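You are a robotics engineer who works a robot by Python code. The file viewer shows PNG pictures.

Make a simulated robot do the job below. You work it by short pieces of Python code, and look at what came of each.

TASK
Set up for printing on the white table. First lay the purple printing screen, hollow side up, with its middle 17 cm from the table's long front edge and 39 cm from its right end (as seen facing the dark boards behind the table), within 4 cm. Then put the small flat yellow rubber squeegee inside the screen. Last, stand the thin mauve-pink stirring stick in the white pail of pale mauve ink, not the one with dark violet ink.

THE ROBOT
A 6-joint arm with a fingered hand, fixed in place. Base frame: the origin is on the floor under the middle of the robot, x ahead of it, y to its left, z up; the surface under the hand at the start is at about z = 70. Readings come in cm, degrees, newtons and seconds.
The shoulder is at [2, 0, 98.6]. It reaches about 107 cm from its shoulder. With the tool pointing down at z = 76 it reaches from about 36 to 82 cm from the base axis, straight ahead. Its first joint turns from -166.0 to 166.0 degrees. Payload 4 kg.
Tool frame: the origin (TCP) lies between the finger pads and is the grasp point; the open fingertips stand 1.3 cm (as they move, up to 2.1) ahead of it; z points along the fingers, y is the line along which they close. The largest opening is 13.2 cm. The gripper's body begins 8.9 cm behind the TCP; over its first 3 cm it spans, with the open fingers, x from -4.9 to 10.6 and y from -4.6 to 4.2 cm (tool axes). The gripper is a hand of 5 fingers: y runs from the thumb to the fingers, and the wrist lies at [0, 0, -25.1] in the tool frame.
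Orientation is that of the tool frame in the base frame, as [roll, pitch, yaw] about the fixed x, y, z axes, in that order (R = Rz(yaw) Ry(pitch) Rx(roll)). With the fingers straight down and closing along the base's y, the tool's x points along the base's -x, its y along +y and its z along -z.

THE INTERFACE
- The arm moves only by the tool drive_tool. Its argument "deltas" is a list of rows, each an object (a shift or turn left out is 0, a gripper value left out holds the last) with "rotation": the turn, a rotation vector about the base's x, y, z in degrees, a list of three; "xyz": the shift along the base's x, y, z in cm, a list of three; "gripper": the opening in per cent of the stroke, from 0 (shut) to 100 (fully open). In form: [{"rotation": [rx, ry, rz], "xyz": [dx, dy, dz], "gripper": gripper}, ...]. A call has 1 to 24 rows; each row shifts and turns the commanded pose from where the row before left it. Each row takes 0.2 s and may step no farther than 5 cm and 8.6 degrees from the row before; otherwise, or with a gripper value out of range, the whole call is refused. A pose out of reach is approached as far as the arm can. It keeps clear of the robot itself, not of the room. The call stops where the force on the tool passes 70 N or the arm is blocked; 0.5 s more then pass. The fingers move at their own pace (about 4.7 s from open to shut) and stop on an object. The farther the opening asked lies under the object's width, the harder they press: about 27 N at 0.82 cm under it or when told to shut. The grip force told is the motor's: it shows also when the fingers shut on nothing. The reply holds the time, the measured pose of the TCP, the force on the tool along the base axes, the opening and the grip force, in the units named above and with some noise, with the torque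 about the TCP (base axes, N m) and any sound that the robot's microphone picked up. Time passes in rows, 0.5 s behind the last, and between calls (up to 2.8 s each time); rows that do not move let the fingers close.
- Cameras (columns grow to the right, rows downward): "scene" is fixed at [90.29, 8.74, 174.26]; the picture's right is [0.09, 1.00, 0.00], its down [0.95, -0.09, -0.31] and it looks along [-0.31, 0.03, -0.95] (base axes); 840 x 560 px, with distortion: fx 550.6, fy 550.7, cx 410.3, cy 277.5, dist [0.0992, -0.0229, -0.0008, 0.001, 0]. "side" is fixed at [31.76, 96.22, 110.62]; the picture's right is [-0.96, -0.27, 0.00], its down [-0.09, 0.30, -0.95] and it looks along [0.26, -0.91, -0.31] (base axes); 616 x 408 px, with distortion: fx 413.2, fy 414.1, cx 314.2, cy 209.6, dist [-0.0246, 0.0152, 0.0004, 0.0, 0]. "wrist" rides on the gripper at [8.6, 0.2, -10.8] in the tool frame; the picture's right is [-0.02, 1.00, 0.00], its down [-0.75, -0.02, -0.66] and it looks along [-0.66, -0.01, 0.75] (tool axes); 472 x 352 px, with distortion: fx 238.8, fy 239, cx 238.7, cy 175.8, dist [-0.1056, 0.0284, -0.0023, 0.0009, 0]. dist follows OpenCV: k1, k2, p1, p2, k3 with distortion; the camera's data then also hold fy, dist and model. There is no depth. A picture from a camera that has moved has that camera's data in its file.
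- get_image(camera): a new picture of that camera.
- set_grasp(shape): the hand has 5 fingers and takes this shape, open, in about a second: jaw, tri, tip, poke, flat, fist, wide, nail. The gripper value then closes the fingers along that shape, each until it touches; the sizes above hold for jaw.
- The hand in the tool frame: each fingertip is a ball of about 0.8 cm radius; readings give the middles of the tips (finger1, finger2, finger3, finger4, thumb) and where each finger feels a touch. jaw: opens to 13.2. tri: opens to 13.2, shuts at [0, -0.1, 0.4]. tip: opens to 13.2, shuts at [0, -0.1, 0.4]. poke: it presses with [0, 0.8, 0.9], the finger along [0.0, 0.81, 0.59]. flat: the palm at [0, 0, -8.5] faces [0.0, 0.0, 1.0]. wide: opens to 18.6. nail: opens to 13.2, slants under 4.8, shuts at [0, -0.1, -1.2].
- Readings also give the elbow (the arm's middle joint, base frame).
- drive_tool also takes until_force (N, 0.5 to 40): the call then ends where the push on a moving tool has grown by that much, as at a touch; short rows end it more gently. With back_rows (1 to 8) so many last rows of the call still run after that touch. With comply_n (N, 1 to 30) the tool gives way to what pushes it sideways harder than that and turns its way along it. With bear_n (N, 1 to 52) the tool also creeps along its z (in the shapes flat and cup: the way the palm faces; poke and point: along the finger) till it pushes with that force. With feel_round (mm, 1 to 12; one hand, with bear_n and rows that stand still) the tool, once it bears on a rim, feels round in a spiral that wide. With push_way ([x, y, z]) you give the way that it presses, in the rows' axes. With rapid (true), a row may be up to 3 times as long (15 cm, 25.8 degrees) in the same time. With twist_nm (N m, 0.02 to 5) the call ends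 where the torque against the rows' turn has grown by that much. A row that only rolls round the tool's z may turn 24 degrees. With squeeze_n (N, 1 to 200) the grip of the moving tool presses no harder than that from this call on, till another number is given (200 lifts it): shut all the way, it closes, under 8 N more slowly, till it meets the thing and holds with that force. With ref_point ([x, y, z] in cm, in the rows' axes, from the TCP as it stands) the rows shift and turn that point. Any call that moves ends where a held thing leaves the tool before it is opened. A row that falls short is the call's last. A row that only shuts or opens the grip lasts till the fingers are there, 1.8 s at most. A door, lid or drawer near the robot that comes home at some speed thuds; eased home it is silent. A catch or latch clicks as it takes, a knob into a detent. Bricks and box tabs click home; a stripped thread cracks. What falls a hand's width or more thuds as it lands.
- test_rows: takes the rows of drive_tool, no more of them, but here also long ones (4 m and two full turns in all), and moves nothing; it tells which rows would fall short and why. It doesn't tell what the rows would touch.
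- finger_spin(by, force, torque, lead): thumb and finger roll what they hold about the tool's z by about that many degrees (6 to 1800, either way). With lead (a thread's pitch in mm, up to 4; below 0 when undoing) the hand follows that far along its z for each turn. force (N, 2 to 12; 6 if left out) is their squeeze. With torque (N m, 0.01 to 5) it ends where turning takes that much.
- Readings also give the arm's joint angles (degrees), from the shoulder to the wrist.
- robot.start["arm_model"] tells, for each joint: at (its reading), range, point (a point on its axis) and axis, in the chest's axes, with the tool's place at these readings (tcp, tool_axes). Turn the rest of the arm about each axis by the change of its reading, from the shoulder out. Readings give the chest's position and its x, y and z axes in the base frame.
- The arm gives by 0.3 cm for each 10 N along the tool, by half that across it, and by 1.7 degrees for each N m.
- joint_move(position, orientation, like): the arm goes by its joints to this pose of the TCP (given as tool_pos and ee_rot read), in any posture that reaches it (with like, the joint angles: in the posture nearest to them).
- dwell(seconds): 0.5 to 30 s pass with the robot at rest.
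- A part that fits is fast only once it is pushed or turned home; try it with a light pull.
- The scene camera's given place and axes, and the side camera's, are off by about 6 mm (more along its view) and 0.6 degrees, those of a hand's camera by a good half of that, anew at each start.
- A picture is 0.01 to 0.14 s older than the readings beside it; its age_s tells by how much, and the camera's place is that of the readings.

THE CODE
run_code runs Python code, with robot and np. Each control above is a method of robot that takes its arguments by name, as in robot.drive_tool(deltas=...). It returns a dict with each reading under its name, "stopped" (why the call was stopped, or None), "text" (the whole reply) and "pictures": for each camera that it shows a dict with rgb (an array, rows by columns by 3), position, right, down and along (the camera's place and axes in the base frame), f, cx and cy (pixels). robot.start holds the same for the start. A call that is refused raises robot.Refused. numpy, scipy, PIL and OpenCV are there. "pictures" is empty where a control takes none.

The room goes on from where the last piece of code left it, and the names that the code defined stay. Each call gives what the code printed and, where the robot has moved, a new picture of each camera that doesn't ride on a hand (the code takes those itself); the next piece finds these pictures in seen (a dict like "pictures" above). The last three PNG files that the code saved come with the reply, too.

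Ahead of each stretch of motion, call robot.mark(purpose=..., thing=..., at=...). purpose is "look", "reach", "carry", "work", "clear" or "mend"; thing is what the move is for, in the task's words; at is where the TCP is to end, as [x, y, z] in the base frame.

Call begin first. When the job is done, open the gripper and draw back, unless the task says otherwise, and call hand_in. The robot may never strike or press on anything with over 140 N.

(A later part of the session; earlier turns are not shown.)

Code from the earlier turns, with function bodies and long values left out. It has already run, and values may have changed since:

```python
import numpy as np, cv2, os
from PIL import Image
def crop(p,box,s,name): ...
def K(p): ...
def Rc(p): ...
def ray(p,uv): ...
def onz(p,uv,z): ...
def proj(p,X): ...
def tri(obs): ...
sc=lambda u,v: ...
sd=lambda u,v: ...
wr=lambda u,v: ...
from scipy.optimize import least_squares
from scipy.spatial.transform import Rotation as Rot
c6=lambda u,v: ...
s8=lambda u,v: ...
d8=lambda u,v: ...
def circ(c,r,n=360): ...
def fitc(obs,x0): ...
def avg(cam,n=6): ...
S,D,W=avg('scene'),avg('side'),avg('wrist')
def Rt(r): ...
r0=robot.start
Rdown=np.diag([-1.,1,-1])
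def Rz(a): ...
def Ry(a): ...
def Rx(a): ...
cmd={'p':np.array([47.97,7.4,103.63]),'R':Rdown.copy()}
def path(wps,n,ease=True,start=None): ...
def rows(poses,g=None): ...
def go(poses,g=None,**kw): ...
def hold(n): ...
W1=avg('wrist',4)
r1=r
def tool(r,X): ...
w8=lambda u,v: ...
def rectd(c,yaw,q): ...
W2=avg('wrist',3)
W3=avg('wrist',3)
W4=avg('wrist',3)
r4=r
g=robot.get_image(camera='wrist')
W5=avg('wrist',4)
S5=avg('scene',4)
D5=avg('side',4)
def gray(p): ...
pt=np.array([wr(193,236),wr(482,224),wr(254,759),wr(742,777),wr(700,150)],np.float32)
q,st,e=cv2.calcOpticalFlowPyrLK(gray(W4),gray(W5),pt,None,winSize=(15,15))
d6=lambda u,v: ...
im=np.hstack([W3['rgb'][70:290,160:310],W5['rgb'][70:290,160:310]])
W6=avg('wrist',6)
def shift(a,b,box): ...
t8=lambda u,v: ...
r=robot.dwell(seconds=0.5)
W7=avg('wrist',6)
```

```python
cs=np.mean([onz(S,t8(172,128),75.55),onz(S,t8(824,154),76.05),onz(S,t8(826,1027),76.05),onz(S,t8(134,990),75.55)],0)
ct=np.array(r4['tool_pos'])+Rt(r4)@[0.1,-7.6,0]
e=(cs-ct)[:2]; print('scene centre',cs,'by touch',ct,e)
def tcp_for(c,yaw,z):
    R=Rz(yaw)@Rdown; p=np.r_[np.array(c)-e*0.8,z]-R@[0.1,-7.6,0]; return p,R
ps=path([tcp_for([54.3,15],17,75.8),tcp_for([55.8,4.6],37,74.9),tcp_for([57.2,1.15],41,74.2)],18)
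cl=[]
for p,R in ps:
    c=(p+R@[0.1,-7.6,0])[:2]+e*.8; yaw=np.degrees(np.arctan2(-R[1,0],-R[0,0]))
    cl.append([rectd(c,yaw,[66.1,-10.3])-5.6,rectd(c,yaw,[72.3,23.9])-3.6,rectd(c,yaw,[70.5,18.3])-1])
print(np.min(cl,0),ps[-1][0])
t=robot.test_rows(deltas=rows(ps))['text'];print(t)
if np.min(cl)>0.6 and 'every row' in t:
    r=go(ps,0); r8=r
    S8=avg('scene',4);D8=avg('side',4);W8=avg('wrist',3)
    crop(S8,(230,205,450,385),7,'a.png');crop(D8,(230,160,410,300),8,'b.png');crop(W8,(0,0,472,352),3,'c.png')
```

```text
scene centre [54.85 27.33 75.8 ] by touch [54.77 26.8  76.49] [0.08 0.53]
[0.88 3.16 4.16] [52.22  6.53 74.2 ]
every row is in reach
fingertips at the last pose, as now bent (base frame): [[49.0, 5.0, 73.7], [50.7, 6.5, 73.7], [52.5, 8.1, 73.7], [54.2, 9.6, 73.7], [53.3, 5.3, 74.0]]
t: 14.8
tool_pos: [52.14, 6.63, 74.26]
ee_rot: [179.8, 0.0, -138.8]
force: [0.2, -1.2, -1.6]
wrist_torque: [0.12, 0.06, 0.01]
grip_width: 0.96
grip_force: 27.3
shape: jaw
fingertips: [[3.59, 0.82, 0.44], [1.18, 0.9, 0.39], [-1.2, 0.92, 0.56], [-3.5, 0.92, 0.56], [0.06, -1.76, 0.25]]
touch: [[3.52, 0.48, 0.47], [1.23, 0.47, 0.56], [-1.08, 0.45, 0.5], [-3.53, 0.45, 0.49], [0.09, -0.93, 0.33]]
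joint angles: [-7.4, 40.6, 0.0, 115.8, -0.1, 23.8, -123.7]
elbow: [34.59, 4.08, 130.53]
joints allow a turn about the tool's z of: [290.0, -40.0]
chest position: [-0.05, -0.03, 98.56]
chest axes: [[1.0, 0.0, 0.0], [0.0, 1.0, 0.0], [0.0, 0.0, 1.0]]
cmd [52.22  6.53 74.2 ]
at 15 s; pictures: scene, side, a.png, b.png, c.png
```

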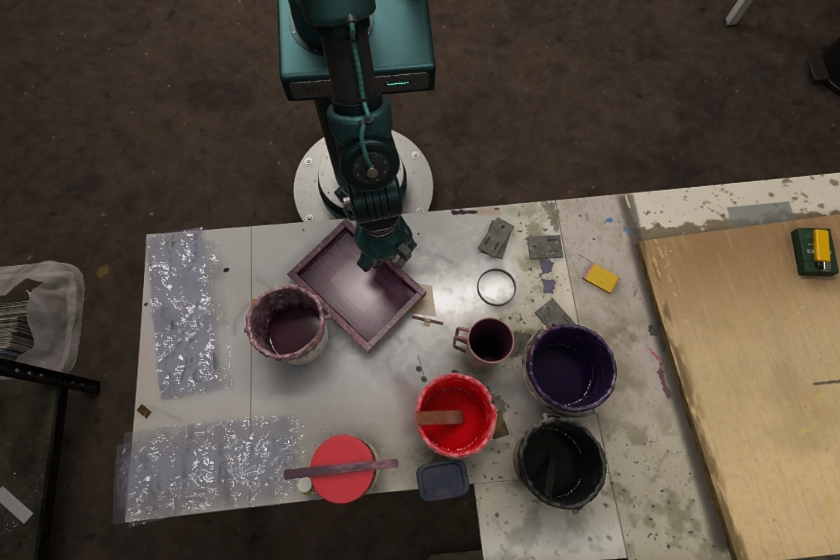

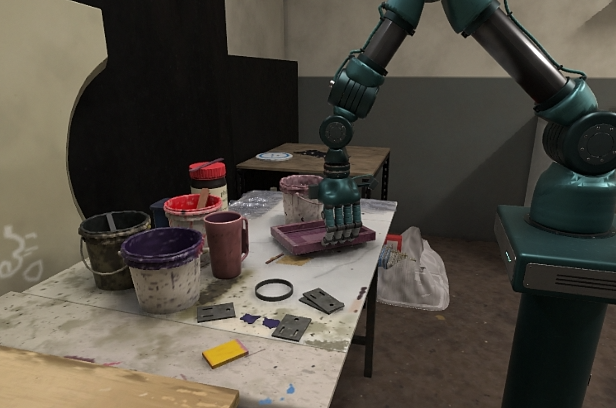

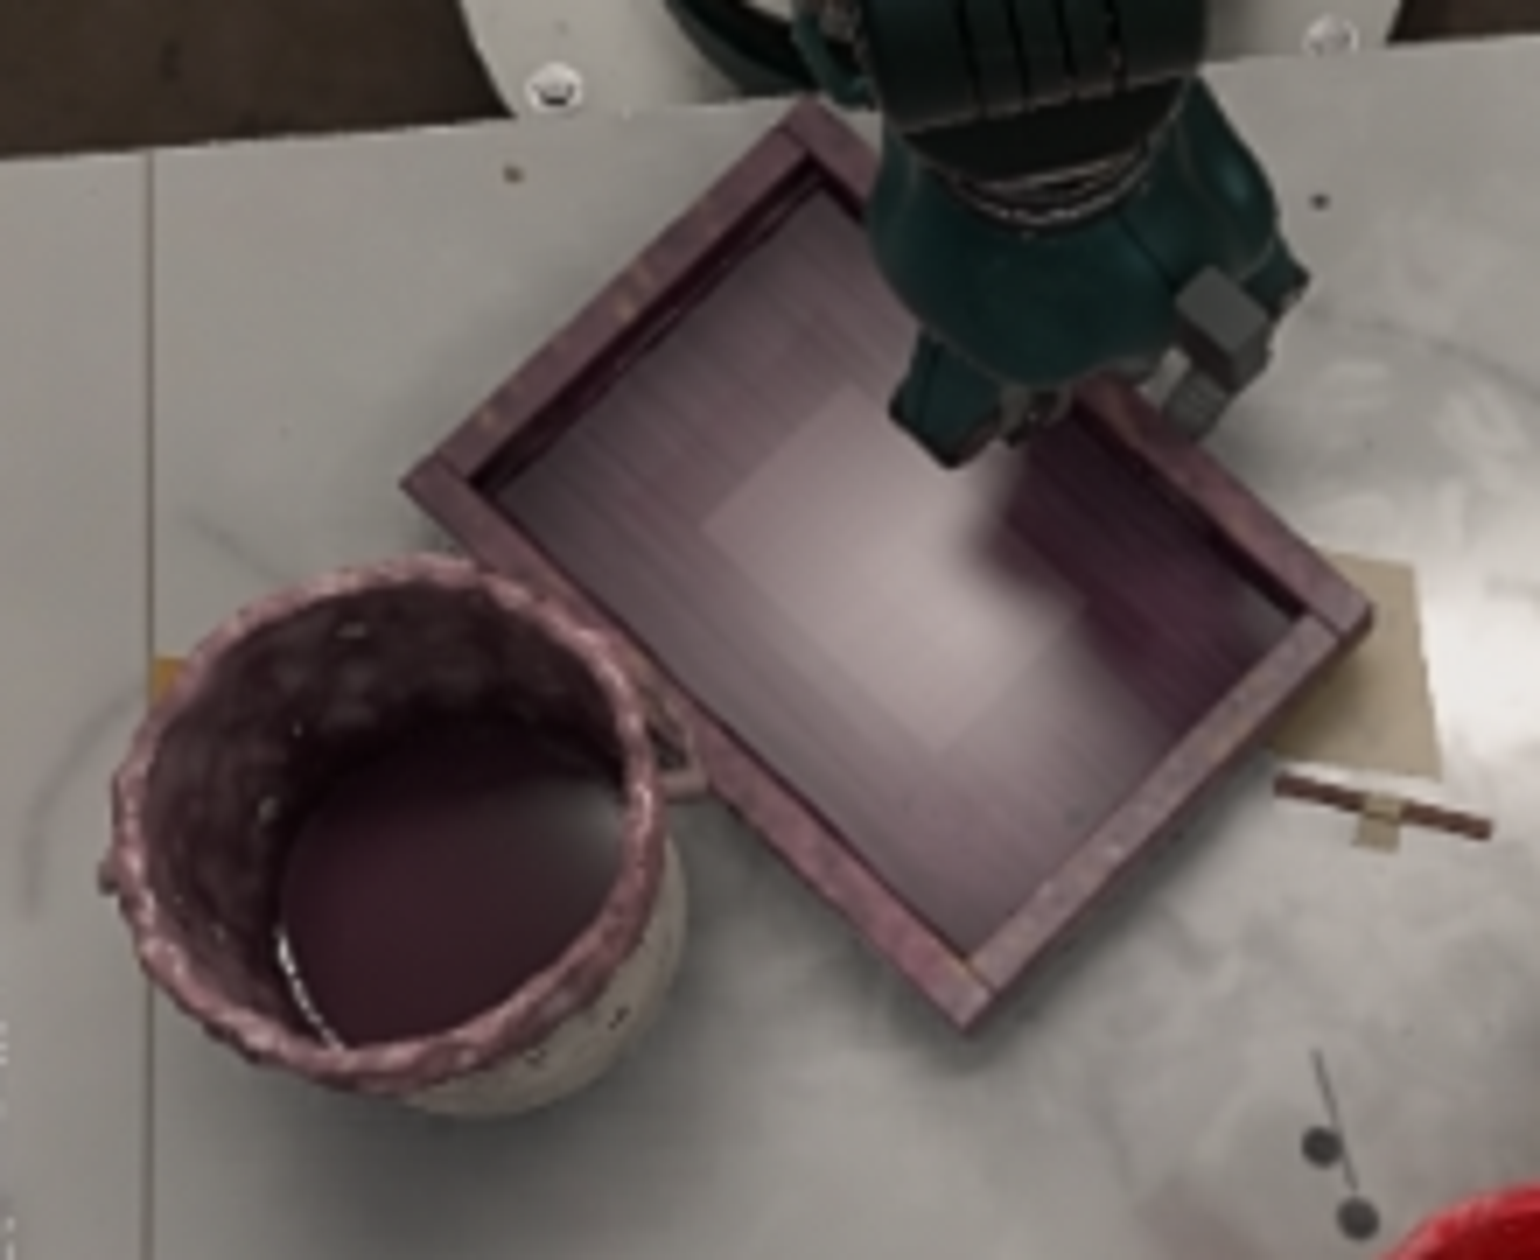

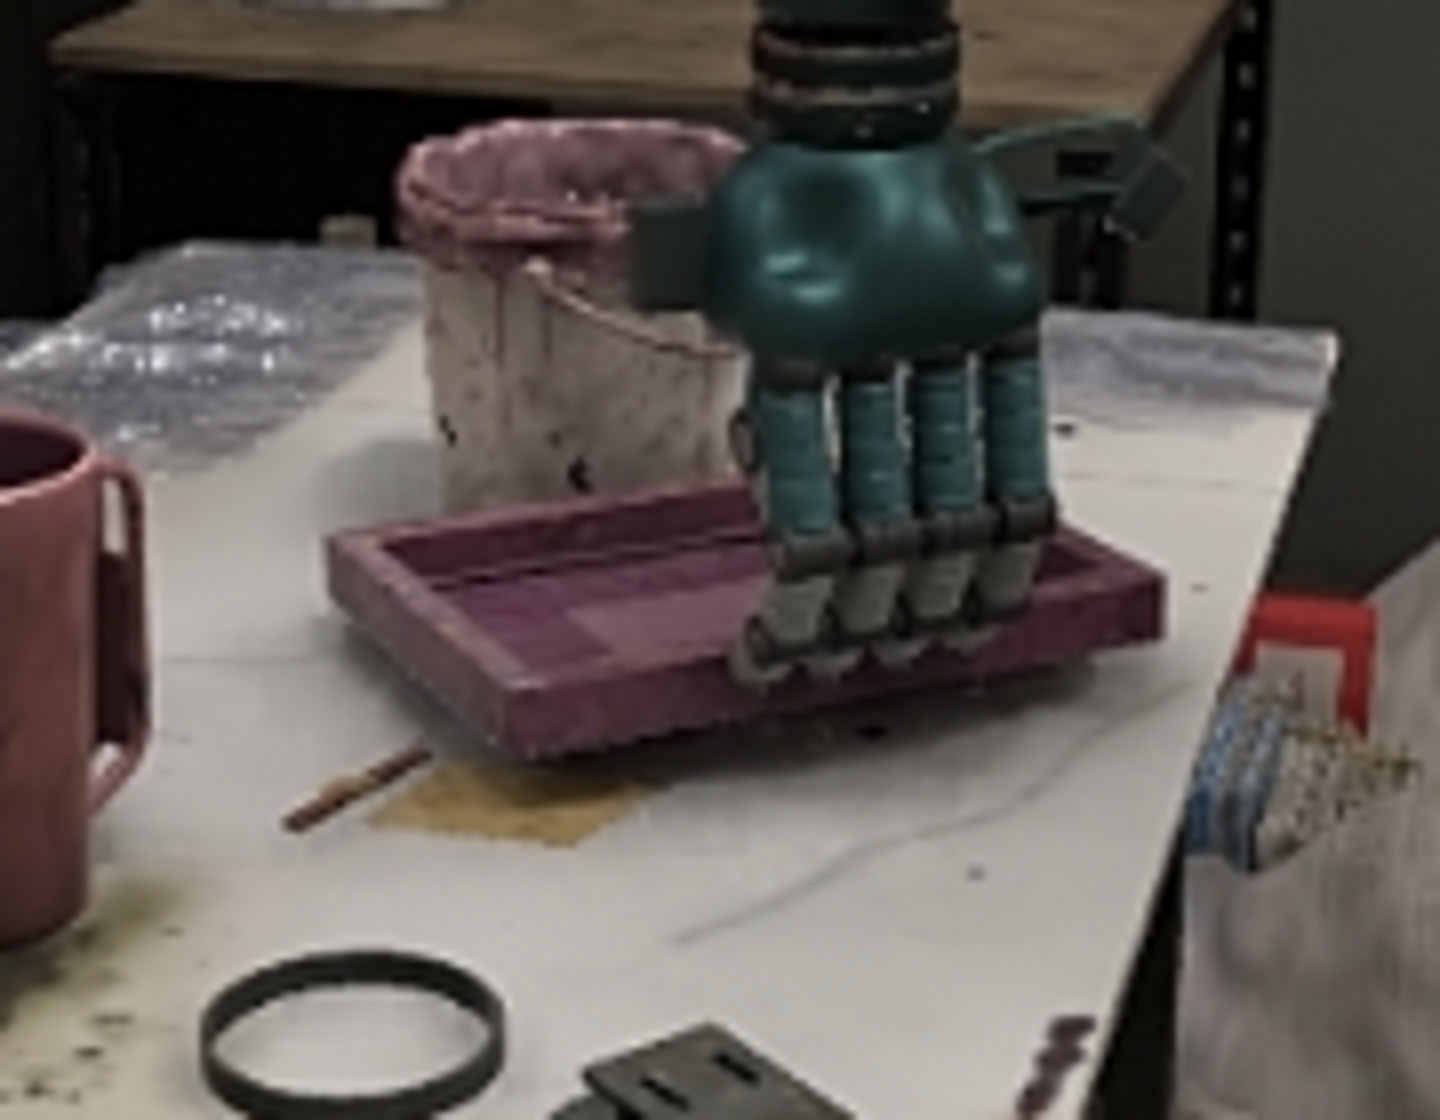

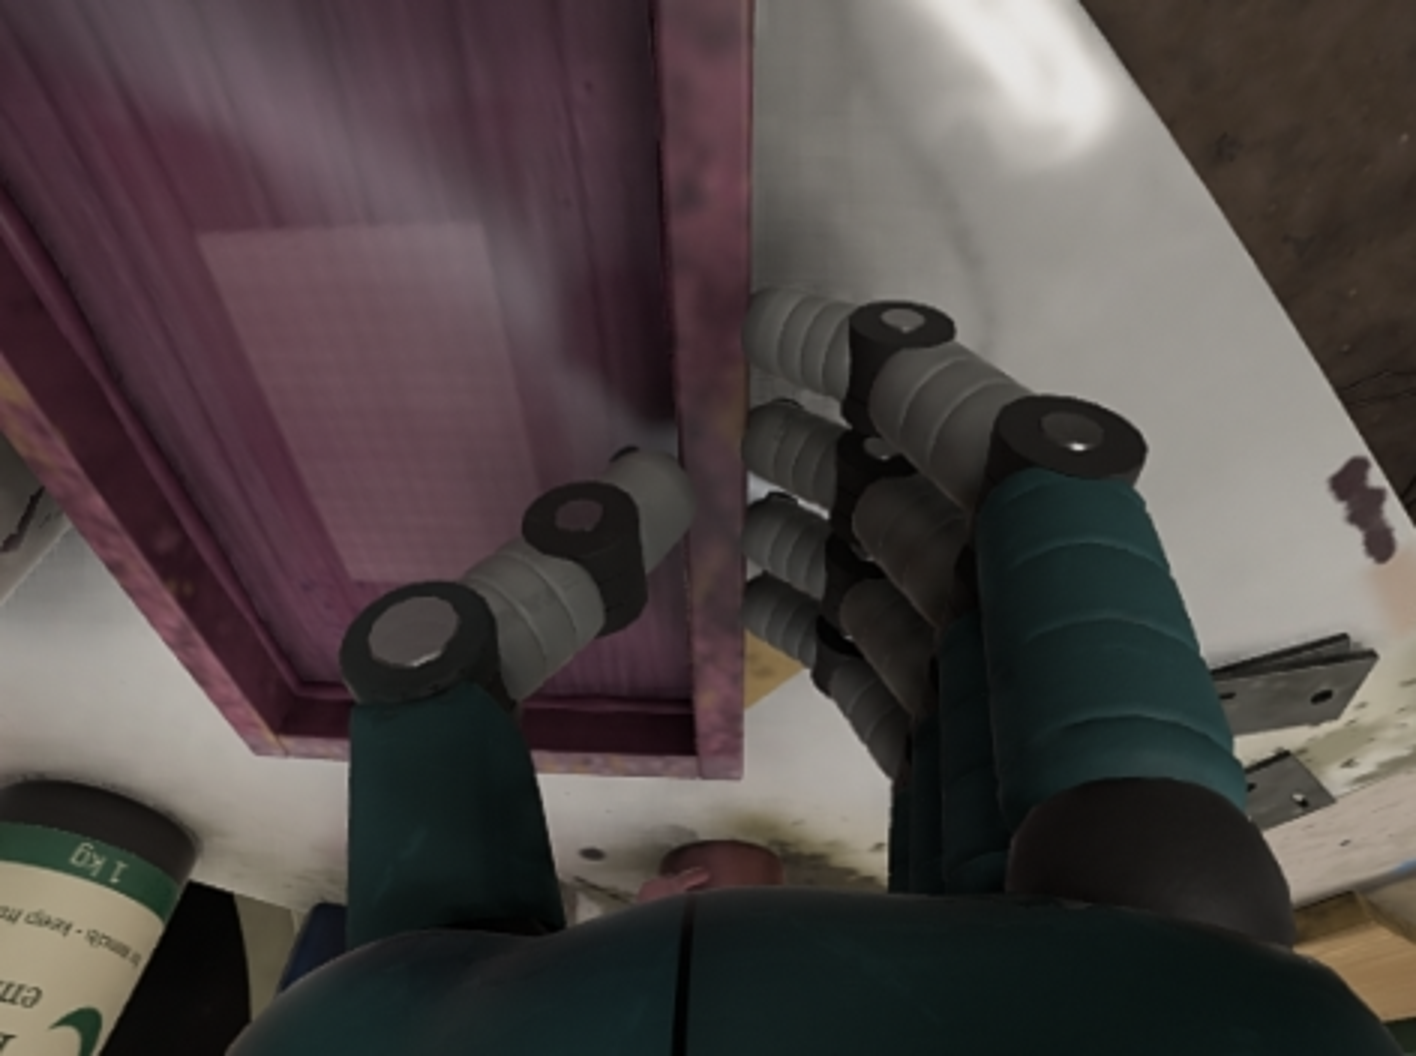

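```python
s7=lambda u,v:(230+(u+.5)/7-.5,205+(v+.5)/7-.5)
e8=lambda u,v:(230+(u+.5)/8-.5,160+(v+.5)/8-.5)
B=tri([(S,s7(808,93)),(D,e8(1165,573))]);C=tri([(S,s7(1372,607)),(D,e8(508,692))]);Dd=tri([(S,s7(965,1026)),(D,e8(326,538))])
print(B,C,Dd)
cor=np.array([onz(S,s7(399,484),73.1),onz(S,s7(808,93),73.8),onz(S,s7(1372,607),73.8),onz(S,s7(965,1026),73.1)]);print(cor)
c=cor.mean(0)[:2];print(c,np.linalg.norm(c-[59.04,-0.97]),'pail',rectd(c,41,[66.1,-10.3])-5.35,'guide',rectd(c,41,[64.1,11.5])-.3)
```

```text
(array([43.54, -0.01, 73.66]), [0.1, 0.1]) (array([60.19, 14.4 , 73.64]), [0.12, 0.12]) (array([70.49,  2.52, 72.97]), [0.14, 0.14])
[[ 54.13 -11.89  73.1 ]
 [ 43.71   0.03  73.8 ]
 [ 60.35  14.44  73.8 ]
 [ 70.65   2.6   73.1 ]]
[57.21  1.29] 2.908972430216724 pail 1.2303515450285456 guide 0.5964937148347456
at 15 s; pictures: none, as the robot has not moved
```

```python
R1=cmd['R'].copy(); p=cmd['p']+[0.25,-0.45,0]
r=go(path([(np.r_[p[:2],73.6],R1),(np.r_[p[:2],72.5],R1)],7),0,until_force=4)
D9=avg('side',4);crop(D9,(230,160,410,300),8,'b.png')
```

```text
t: 16.7
tool_pos: [52.51, 6.11, 72.47]
ee_rot: [179.8, -0.1, -138.8]
force: [0.0, 0.6, -1.3]
wrist_torque: [-0.01, 0.02, -0.01]
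grip_width: 0.97
grip_force: 27.0
shape: jaw
fingertips: [[3.59, 0.82, 0.44], [1.18, 0.9, 0.39], [-1.2, 0.92, 0.56], [-3.5, 0.92, 0.56], [0.06, -1.76, 0.25]]
touch: [[3.45, 0.47, 0.5], [1.2, 0.39, 0.47], [-1.11, 0.4, 0.52], [-3.47, 0.43, 0.51], [0.0, -1.0, 0.31]]
joint angles: [-6.9, 42.7, 0.0, 115.2, -0.1, 22.3, -124.2]
elbow: [35.62, 3.99, 129.29]
joints allow a turn about the tool's z of: [290.0, -40.0]
chest position: [-0.05, -0.03, 98.56]
chest axes: [[1.0, 0.0, 0.0], [0.0, 1.0, 0.0], [0.0, 0.0, 1.0]]
cmd [52.47  6.08 72.5 ]
at 17 s; pictures: scene, side, b.png
```

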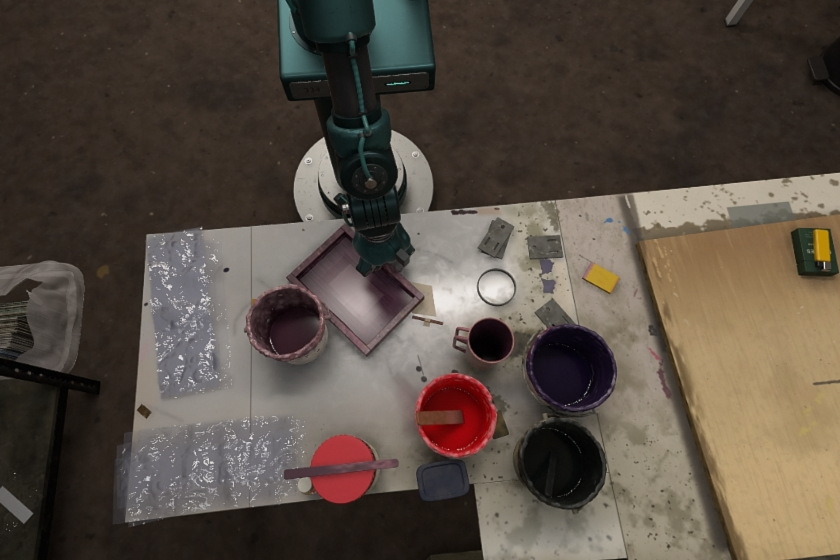

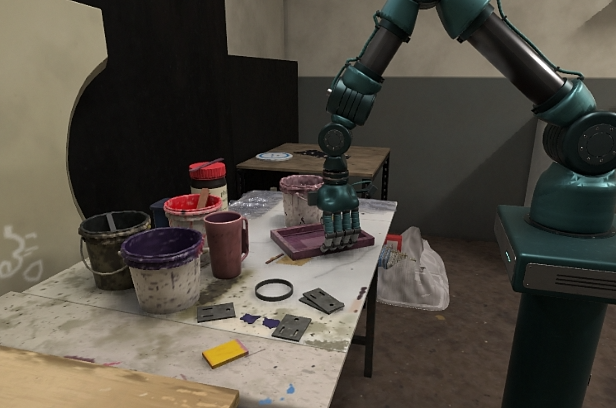

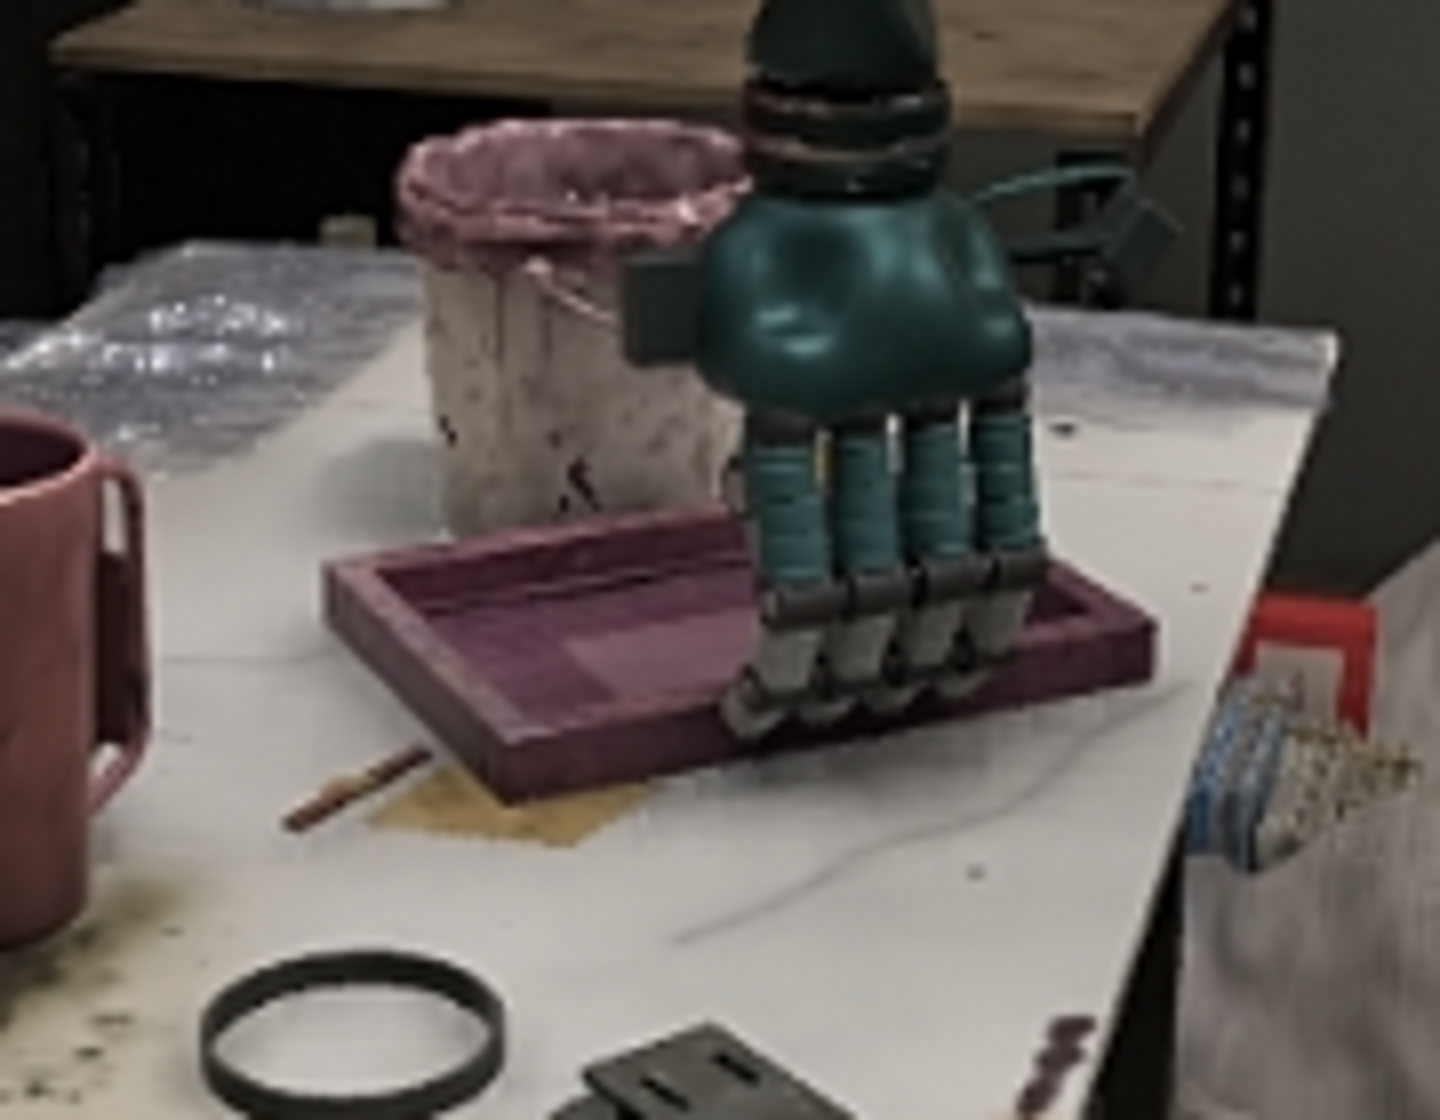

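```python
robot.mark(purpose='clear',thing='purple printing screen',at=[52.5,11,82])
p=cmd['p'].copy()
ps=hold(1)+path([(p+[0,0,3],R1),([52.5,11,82],Rz(43)@Rdown)],7)
r=go(ps,[22]+[50]*7)
robot.mark(purpose='reach',thing='yellow rubber squeegee',at=[59.8,48.6,70.4])
r=robot.set_grasp(shape='nail');print(r['text']); r10=r
S10=avg('scene',4);D10=avg('side',4);W10=avg('wrist',4)
crop(S10,(230,205,450,385),7,'a.png');crop(D10,(230,120,410,300),8,'b.png');crop(W10,(0,0,472,352),3,'c.png')
```

```text
t: 19.8
tool_pos: [52.48, 11.08, 81.97]
ee_rot: [179.7, -0.3, -137.1]
force: [-0.3, 0.2, 0.7]
wrist_torque: [-0.01, 0.02, -0.02]
grip_width: 6.57
grip_force: 0.1
shape: jaw
fingertips: [[3.43, 4.06, 0.56], [1.27, 4.1, 0.65], [-1.17, 4.01, 0.66], [-3.53, 4.09, 0.62], [-0.04, -4.27, 0.27]]
joint angles: [-12.3, 33.2, 0.0, 112.3, -0.2, 34.8, -120.5]
elbow: [29.63, 5.87, 134.11]
joints allow a turn about the tool's z of: [290.0, -50.0]
chest position: [-0.05, -0.03, 98.56]
chest axes: [[1.0, 0.0, 0.0], [0.0, 1.0, 0.0], [0.0, 0.0, 1.0]]
cmd [52.5 11.  82. ]
t: 20.7
tool_pos: [52.48, 11.07, 81.94]
ee_rot: [179.7, -0.3, -137.1]
force: [0.9, 0.3, -1.0]
wrist_torque: [-0.01, 0.02, 0.02]
grip_width: 13.08
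grip_force: 0.1
shape: nail
fingertips: [[3.49, 9.59, -0.74], [1.27, 7.26, 0.62], [-1.25, 7.27, 0.48], [-3.6, 9.65, -0.77], [0.05, -7.2, 0.52]]
joint angles: [-12.3, 33.2, 0.0, 112.3, -0.2, 34.7, -120.5]
elbow: [29.79, 5.85, 134.1]
chest position: [-0.05, -0.03, 98.56]
chest axes: [[1.0, 0.0, 0.0], [0.0, 1.0, 0.0], [0.0, 0.0, 1.0]]
at 21 s; pictures: scene, side, a.png, b.png, c.png
```

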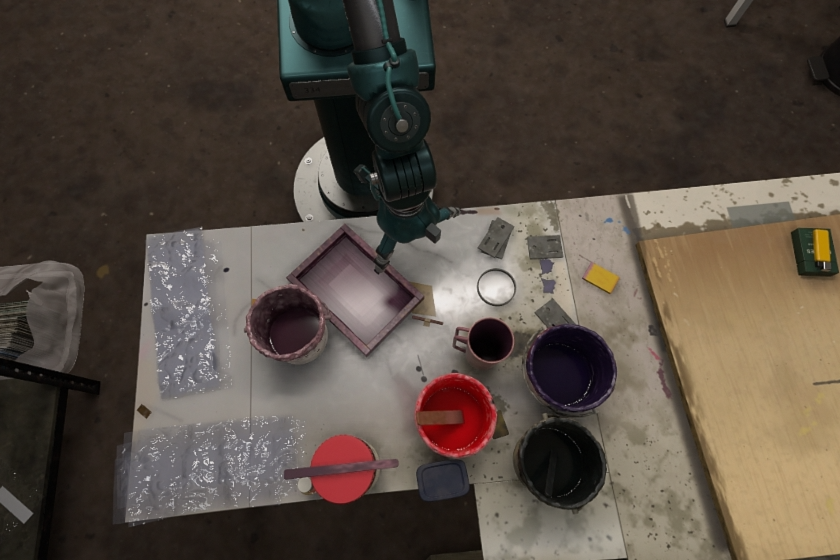

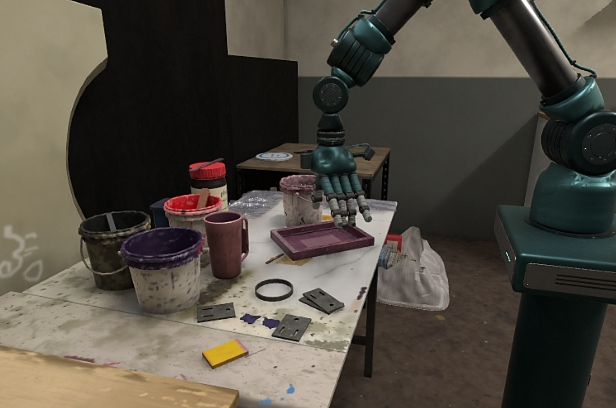

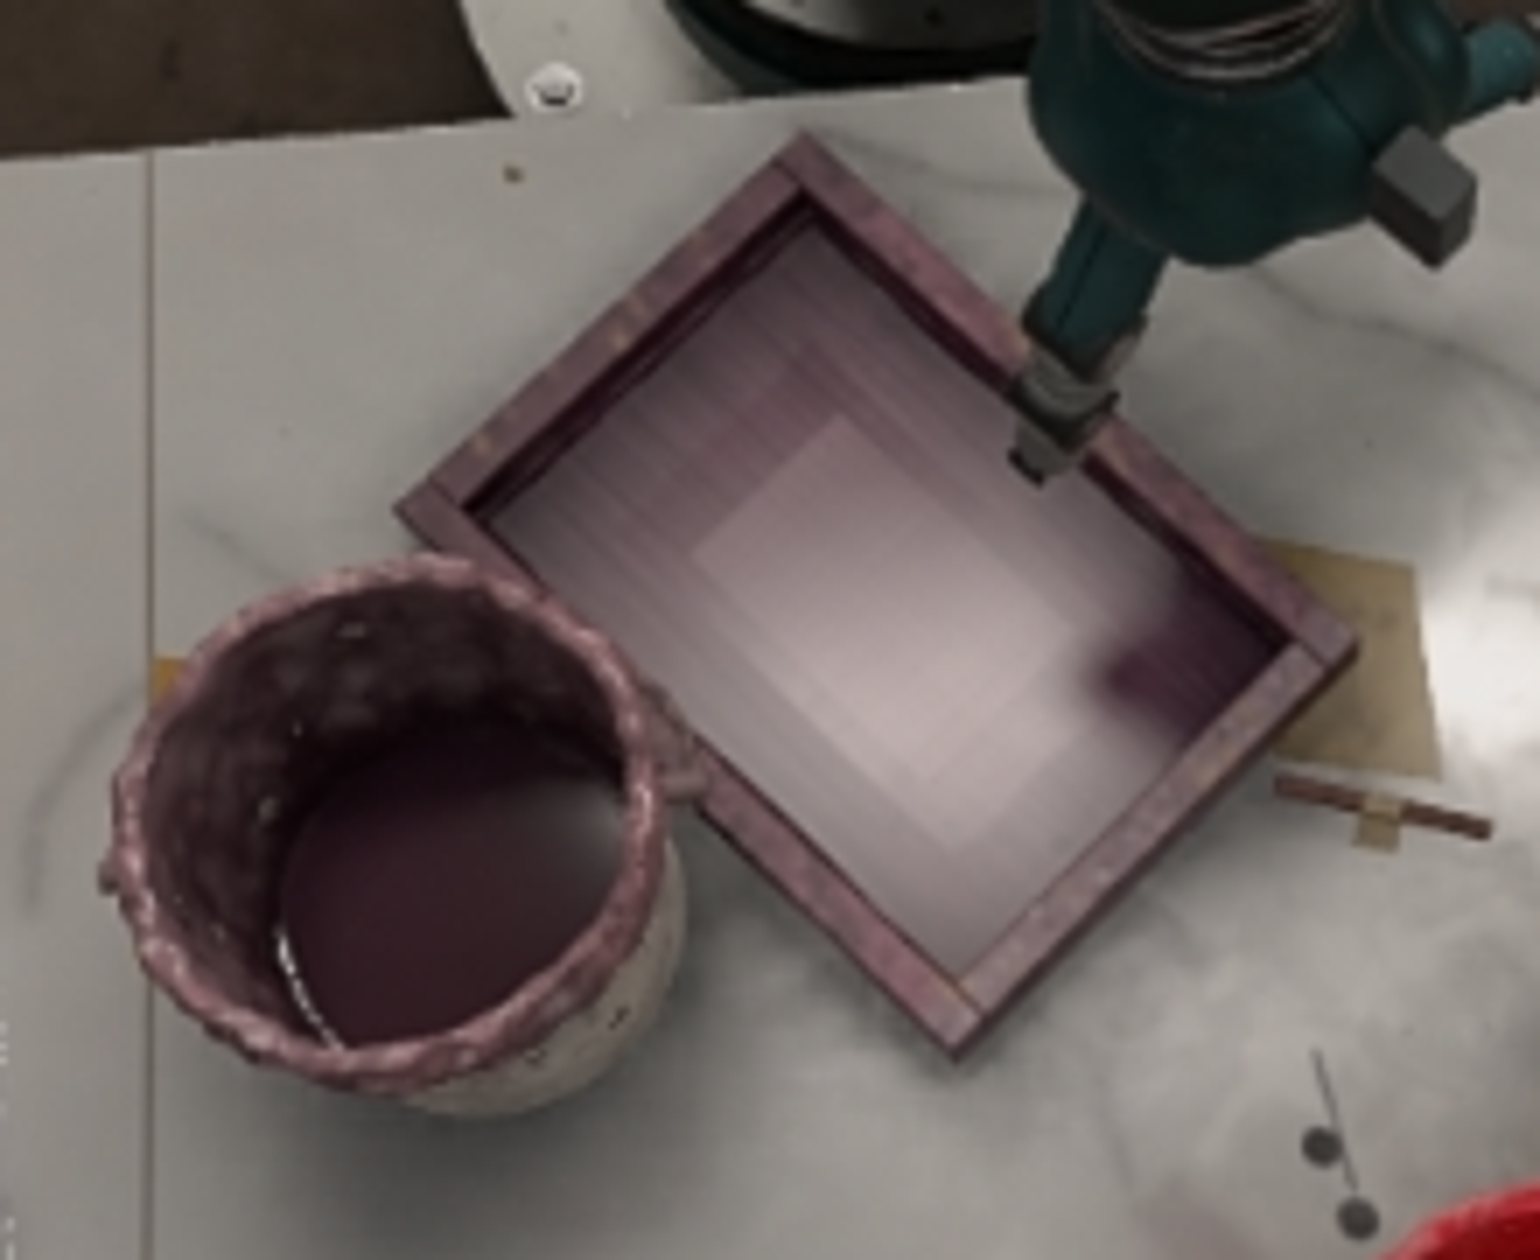

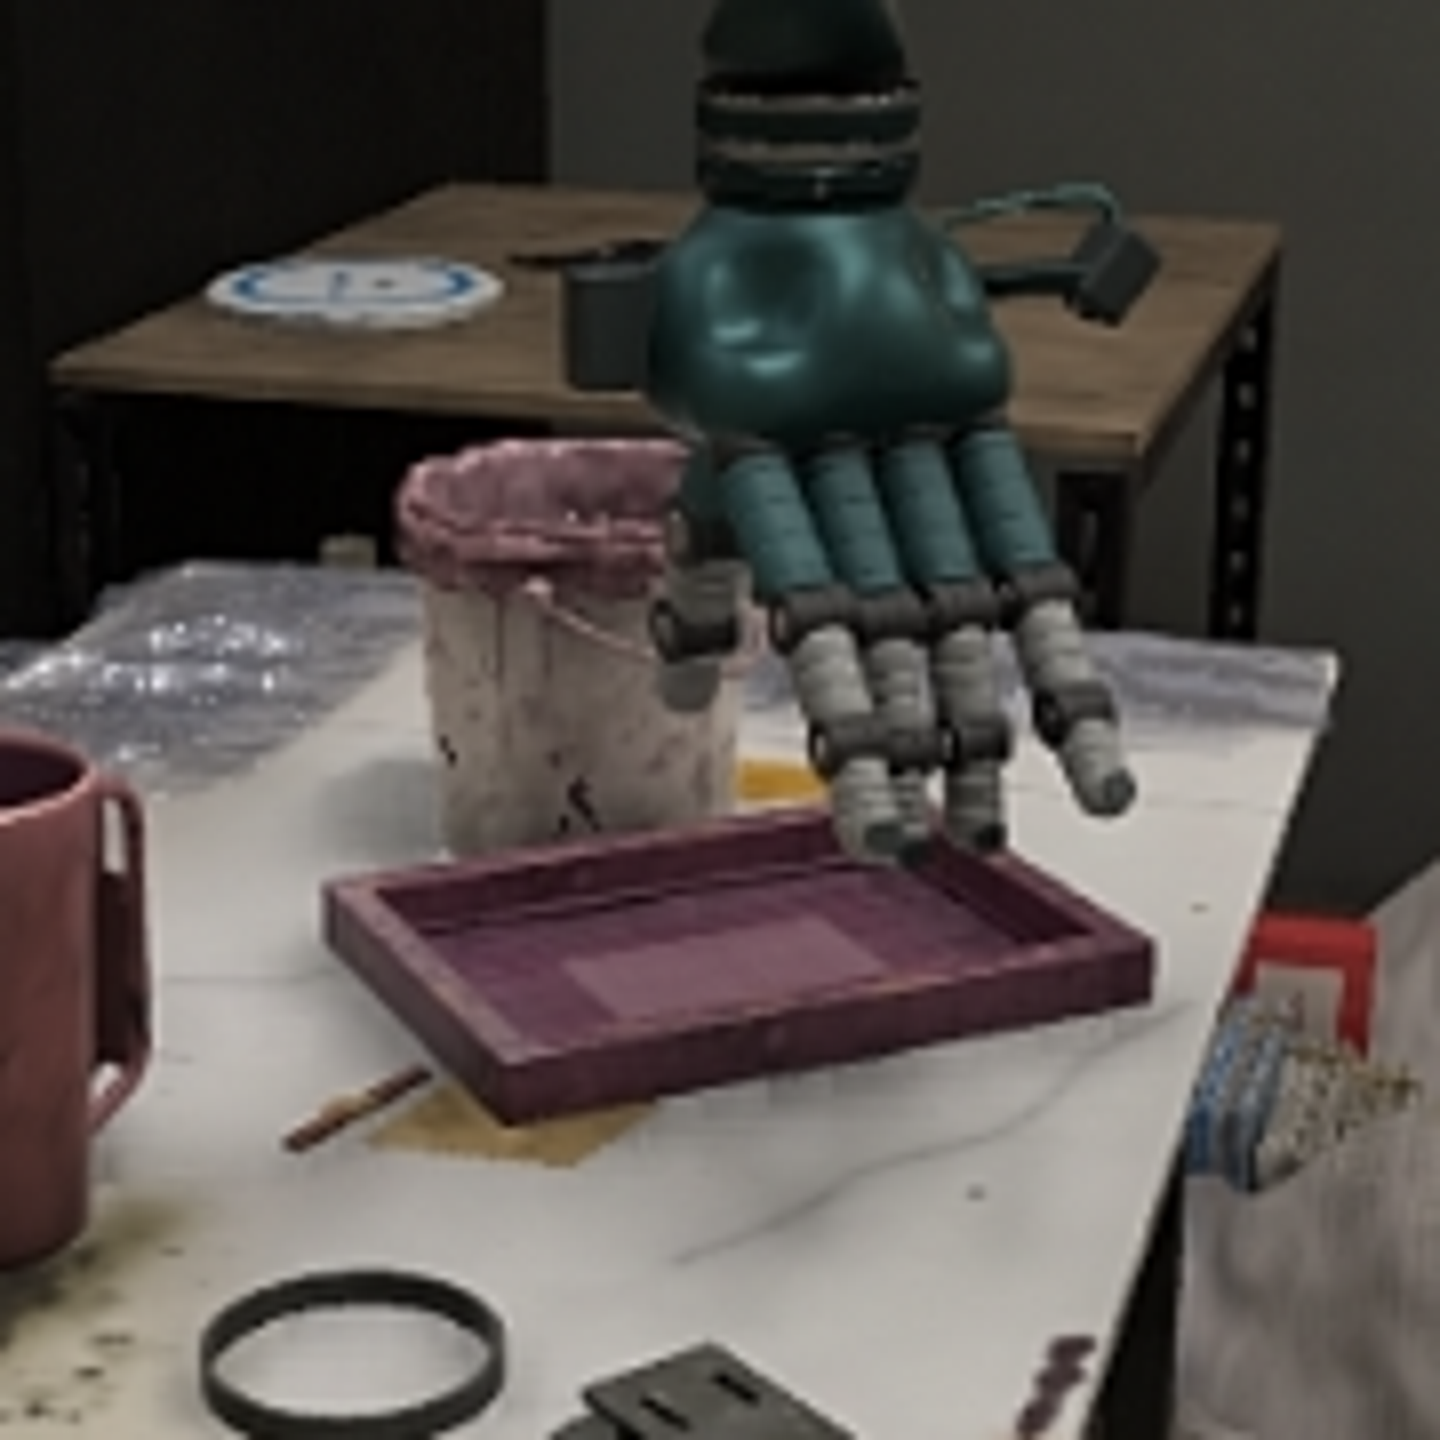

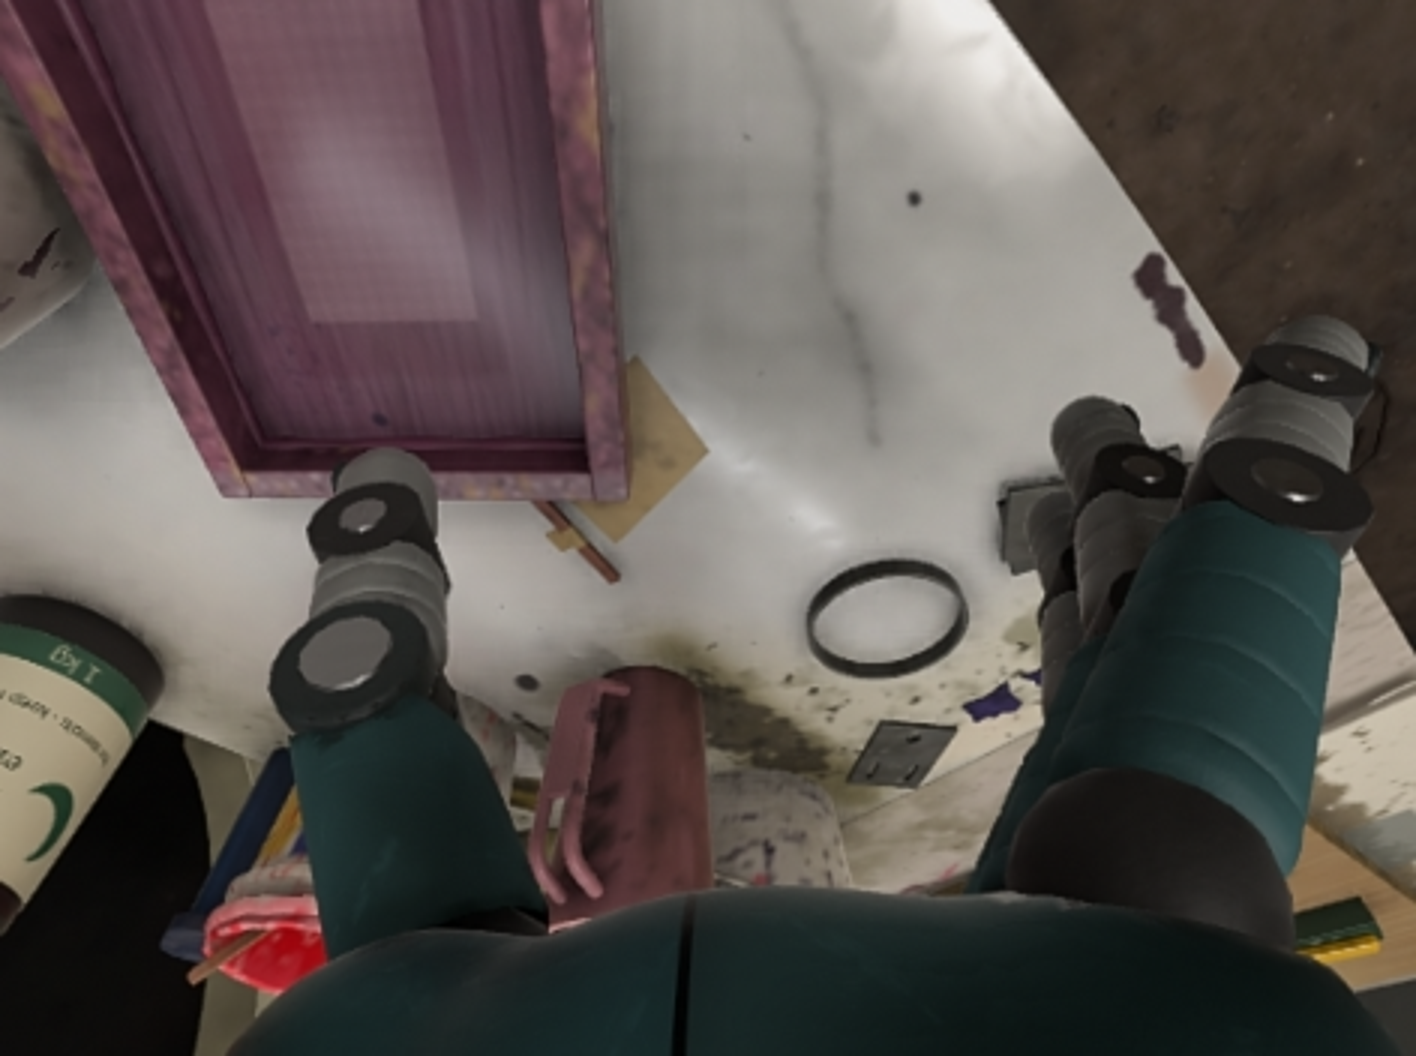

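```python
cor=np.array([onz(S,s7(*a),72.0) for a in [(392,509),(803,129),(1357,637),(955,1051)]]);c=cor.mean(0);print('screen',c,'front',c[0]-42.06,'right',c[1]+39.97,np.linalg.norm(c[:2]-[59.06,-0.97]))
f8=lambda u,v:(230+(u+.5)/8-.5,120+(v+.5)/8-.5)
S['k']=0;D['k']=1
for p in (W,W1,W2,W4,W8,W10): p['k']=2
obs={
'dot1':[(S,sc(835,270)),(D,d8(1273,411)),(W,wr(687,197))],
'dot2':[(S,sc(379,299)),(D,d8(1464,109)),(W,wr(206,210))],
'dot3':[(S,s7(1320,202)),(D,e8(976,873)),(W,w8(74,278)),(W10,wr(914,199))],
'dot4':[(S,s7(514,173)),(D,e8(1199,587)),(W,wr(411,60))],
'dot5':[(S,s8(1311,351)),(D,d8(1066,1329)),(W,w8(1534,522)),(W1,wr(1350,36)),(W4,wr(1343,64))],
'dot6':[(S,s8(1201,165)),(W,w8(1598,261))],
'blob':[(S,s8(535,110)),(D,d8(1406,887)),(W,w8(912,70))],
'tape1':[(S,s7(1414,562)),(D,f8(575,1165)),(W,w8(105,792)),(W10,wr(709,451))],
'tape2':[(S,s7(1440,779)),(D,f8(366,1143)),(W,w8(86,1015)),(W10,wr(617,542))],
'm1':[(S,s8(342,393)),(D,d8(1150,682)),(W,w8(548,470)),(W1,wr(274,193)),(W2,wr(152,254))],
'm2':[(S,s8(580,402)),(W,w8(795,517)),(W1,wr(521,181)),(W2,wr(456,238))],
'm4':[(S,s8(328,755)),(D,d8(822,605)),(W,w8(405,868)),(W1,wr(393,510))],
'sq1':[(S,s8(1292,537)),(D,d8(549,1208)),(W,w8(1387,743)),(W1,wr(1235,279)),(W2,wr(1345,349)),(W4,wr(1230,302))],
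'sq2':[(S,s8(1519,661)),(D,d8(260,1330)),(W,w8(1475,877)),(W1,wr(1358,377)),(W4,wr(1353,397))],
'sq3':[(S,s8(1444,783)),(D,d8(177,1222)),(W,w8(1341,981)),(W2,wr(1338,563)),(W4,wr(1243,490))],
'sq4':[(S,s8(1221,657)),(D,d8(455,1110)),(W,w8(1238,856)),(W1,wr(1126,396)),(W4,wr(1122,416))],
'C':[(S,s7(1357,637)),(D,f8(502,1066)),(W10,wr(630,499))],
'D':[(S,s7(955,1051)),(D,f8(322,885)),(W10,wr(222,496))],
'stickL':[(S,c6(1012,1158)),(D,(170+266/14-.5,145+357/14-.5)),(W,wr(722,804))],
'stickR':[(S,c6(324,1228)),(D,(170+725/14-.5,145+190/14-.5))],
'redstick':[(S,sc(950,744)),(D,(170+495/14-.5,145+603/14-.5)),(W,wr(770,718)),(W10,wr(194,977))],
}
ontable=['dot1','dot2','dot3','dot4','blob','tape1','tape2']
def tipw(r,i): return np.array(r['tool_pos'])+Rt(r)@np.array(r['fingertips'][i])
known=[(W1,wr(881,328),tipw(r1,0),3),(W1,wr(867,444),tipw(r1,1),3),(W1,wr(855,533),tipw(r1,2),3),(W1,wr(594,493),tipw(r1,4),3),
 (W10,wr(1097,440),tipw(r10,1),3),(W10,wr(388,493),tipw(r10,4),3),
 (S,(300+129.2-.5,90+84.5-.5),tipw(r0,3),1),(S,(300+25-.5,90+72.2-.5),tipw(r0,4),1),
 (D,(305+62.2-.5,10+106.5-.5),tipw(r0,0),1),(D,(305+27.3-.5,10+105.8-.5),tipw(r0,3),1)]
def adj(p,x):
    q=dict(p);d=x[6*p['k']:6*p['k']+6];R=Rc(p)
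    q['position']=np.array(p['position'])+R.T@d[:3];R2=Rot.from_rotvec(d[3:],degrees=True).as_matrix()@R
    q['right'],q['down'],q['along']=R2;return q
def BA():
    names=list(obs);X0=np.array([tri(obs[n])[0] for n in names])
    def f(x):
        X=x[19:].reshape(-1,3);res=list(x[:12]/.5)+list(x[12:18]/.3)+[(x[18]-70)/.3]
        for n,Xn in zip(names,X):
            for p,uv in obs[n]: res+=list((proj(adj(p,x),Xn)[0]-uv)/(0.7 if p['k']==2 else 0.4))
            if n in ontable: res.append((Xn[2]-x[18])/.03)
        for p,uv,Xk,s in known: res+=list((proj(adj(p,x),Xk)[0]-uv)/s)
        return np.array(res)
    s=least_squares(f,np.r_[np.zeros(18),70,X0.ravel()],loss='soft_l1')
    print(s.x[:18].reshape(3,6),s.x[18],np.sqrt(np.mean(s.fun**2)))
    return s.x,dict(zip(names,s.x[19:].reshape(-1,3)))
xb,PT=BA()
for k,v in PT.items(): print(k,v)
q=np.array([PT['sq%d'%i] for i in (1,2,3,4)]);sqc=q.mean(0);dl=(q[1]-q[0]+q[2]-q[3])/2;dw=(q[3]-q[0]+q[2]-q[1])/2
print(sqc,np.linalg.norm(dl),np.linalg.norm(dw),np.degrees(np.arctan2(dl[1],dl[0])),np.degrees(np.arctan2(dw[1],dw[0]))+90)
Sa,Da=adj(S,xb),adj(D,xb);zt=xb[18]
print([onz(Sa,sc(*uv),zt) for uv in [(140,192),(455,170),(1040,120),(76,1056)]])
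print(np.mean([onz(Sa,s7(*a),zt+2.1) for a in [(392,509),(803,129),(1357,637),(955,1051)]],0))
```

```text
screen [57.54  0.9  72.  ] front 15.48097408072033 right 40.86876340109159 2.4082600342784524
[[ 0.32 -0.31 -0.28  0.25  0.45  0.04]
 [ 0.02 -0.13  0.23 -0.03  0.15  0.04]
 [-0.28 -0.25 -0.35  0.07 -0.11  0.02]] 69.83677248840986 6.442341781085494
dot1 [51.76  5.19 69.84]
dot2 [ 51.09 -25.1   69.84]
dot3 [46.83 13.8  69.83]
dot4 [43.8  -9.64 69.84]
dot5 [51.28 48.78 69.92]
dot6 [45.97 47.12 69.76]
blob [42.81 30.5  69.84]
tape1 [58.12 15.4  69.85]
tape2 [64.4  15.52 69.83]
m1 [50.4  24.43 70.72]
m2 [51.29 30.31 70.81]
m4 [59.87 22.93 70.8 ]
sq1 [56.37 47.34 70.47]
sq2 [60.   52.04 70.44]
sq3 [62.99 49.73 70.49]
sq4 [59.46 45.03 70.52]
C [60.74 13.6  71.86]
D [71.19  1.6  71.89]
stickL [90.54  6.61 87.85]
stickR [ 90.5  -10.29  87.75]
redstick [84.22  9.93 84.55]
[59.71 48.54 70.48] 5.906404218206211 3.8201872750225254 52.66829563094099 52.76598076398205
[array([ 42.02, -40.9 ,  69.84]), array([ 42.2 , -20.12,  69.84]), array([42.09, 20.14, 69.84]), array([ 95.19, -40.87,  69.84])]
[57.65  0.32 71.94]
at 21 s; pictures: none, as the robot has not moved
```

```python
for n in obs:
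    for i,(p,uv) in enumerate(obs[n]):
        d=proj(adj(p,xb),PT[n])[0]-uv
        if np.linalg.norm(d)>1.3: print('outlier',n,i,d)
crop(S,(570,190,720,340),8,'a.png');crop(D,(0,300,320,408),5,'b.png')
print(tri([(Sa,sc(1618,215)),(Da,sd(955,1163))]))
for a in [(1608,228),(1650,400),(1700,560)]: print(onz(Sa,sc(*a),zt))
for a in [(955,1163),(500,1075),(0,985)]: print(onz(Da,sd(*a),72),onz(Da,sd(*a),73))
```

```text
outlier dot5 1 [-36.77   0.02]
outlier dot5 3 [-0.89 -0.95]
outlier sq1 3 [-1.25 -1.  ]
outlier sq3 4 [1.87 0.29]
outlier sq4 3 [-1.47 -1.26]
outlier redstick 2 [-1.43  1.44]
(array([53.43, 56.75, 71.7 ]), [0.04, 0.04])
[53.65 56.79 69.84]
[65.57 56.88 69.84]
[75.97 57.54 69.84]
[53.24 57.02 72.  ] [52.68 58.03 73.  ]
[70.32 57.64 72.  ] [69.32 58.63 73.  ]
[91.98 58.75 72.  ] [90.43 59.72 73.  ]
at 21 s; pictures: a.png, b.png
```

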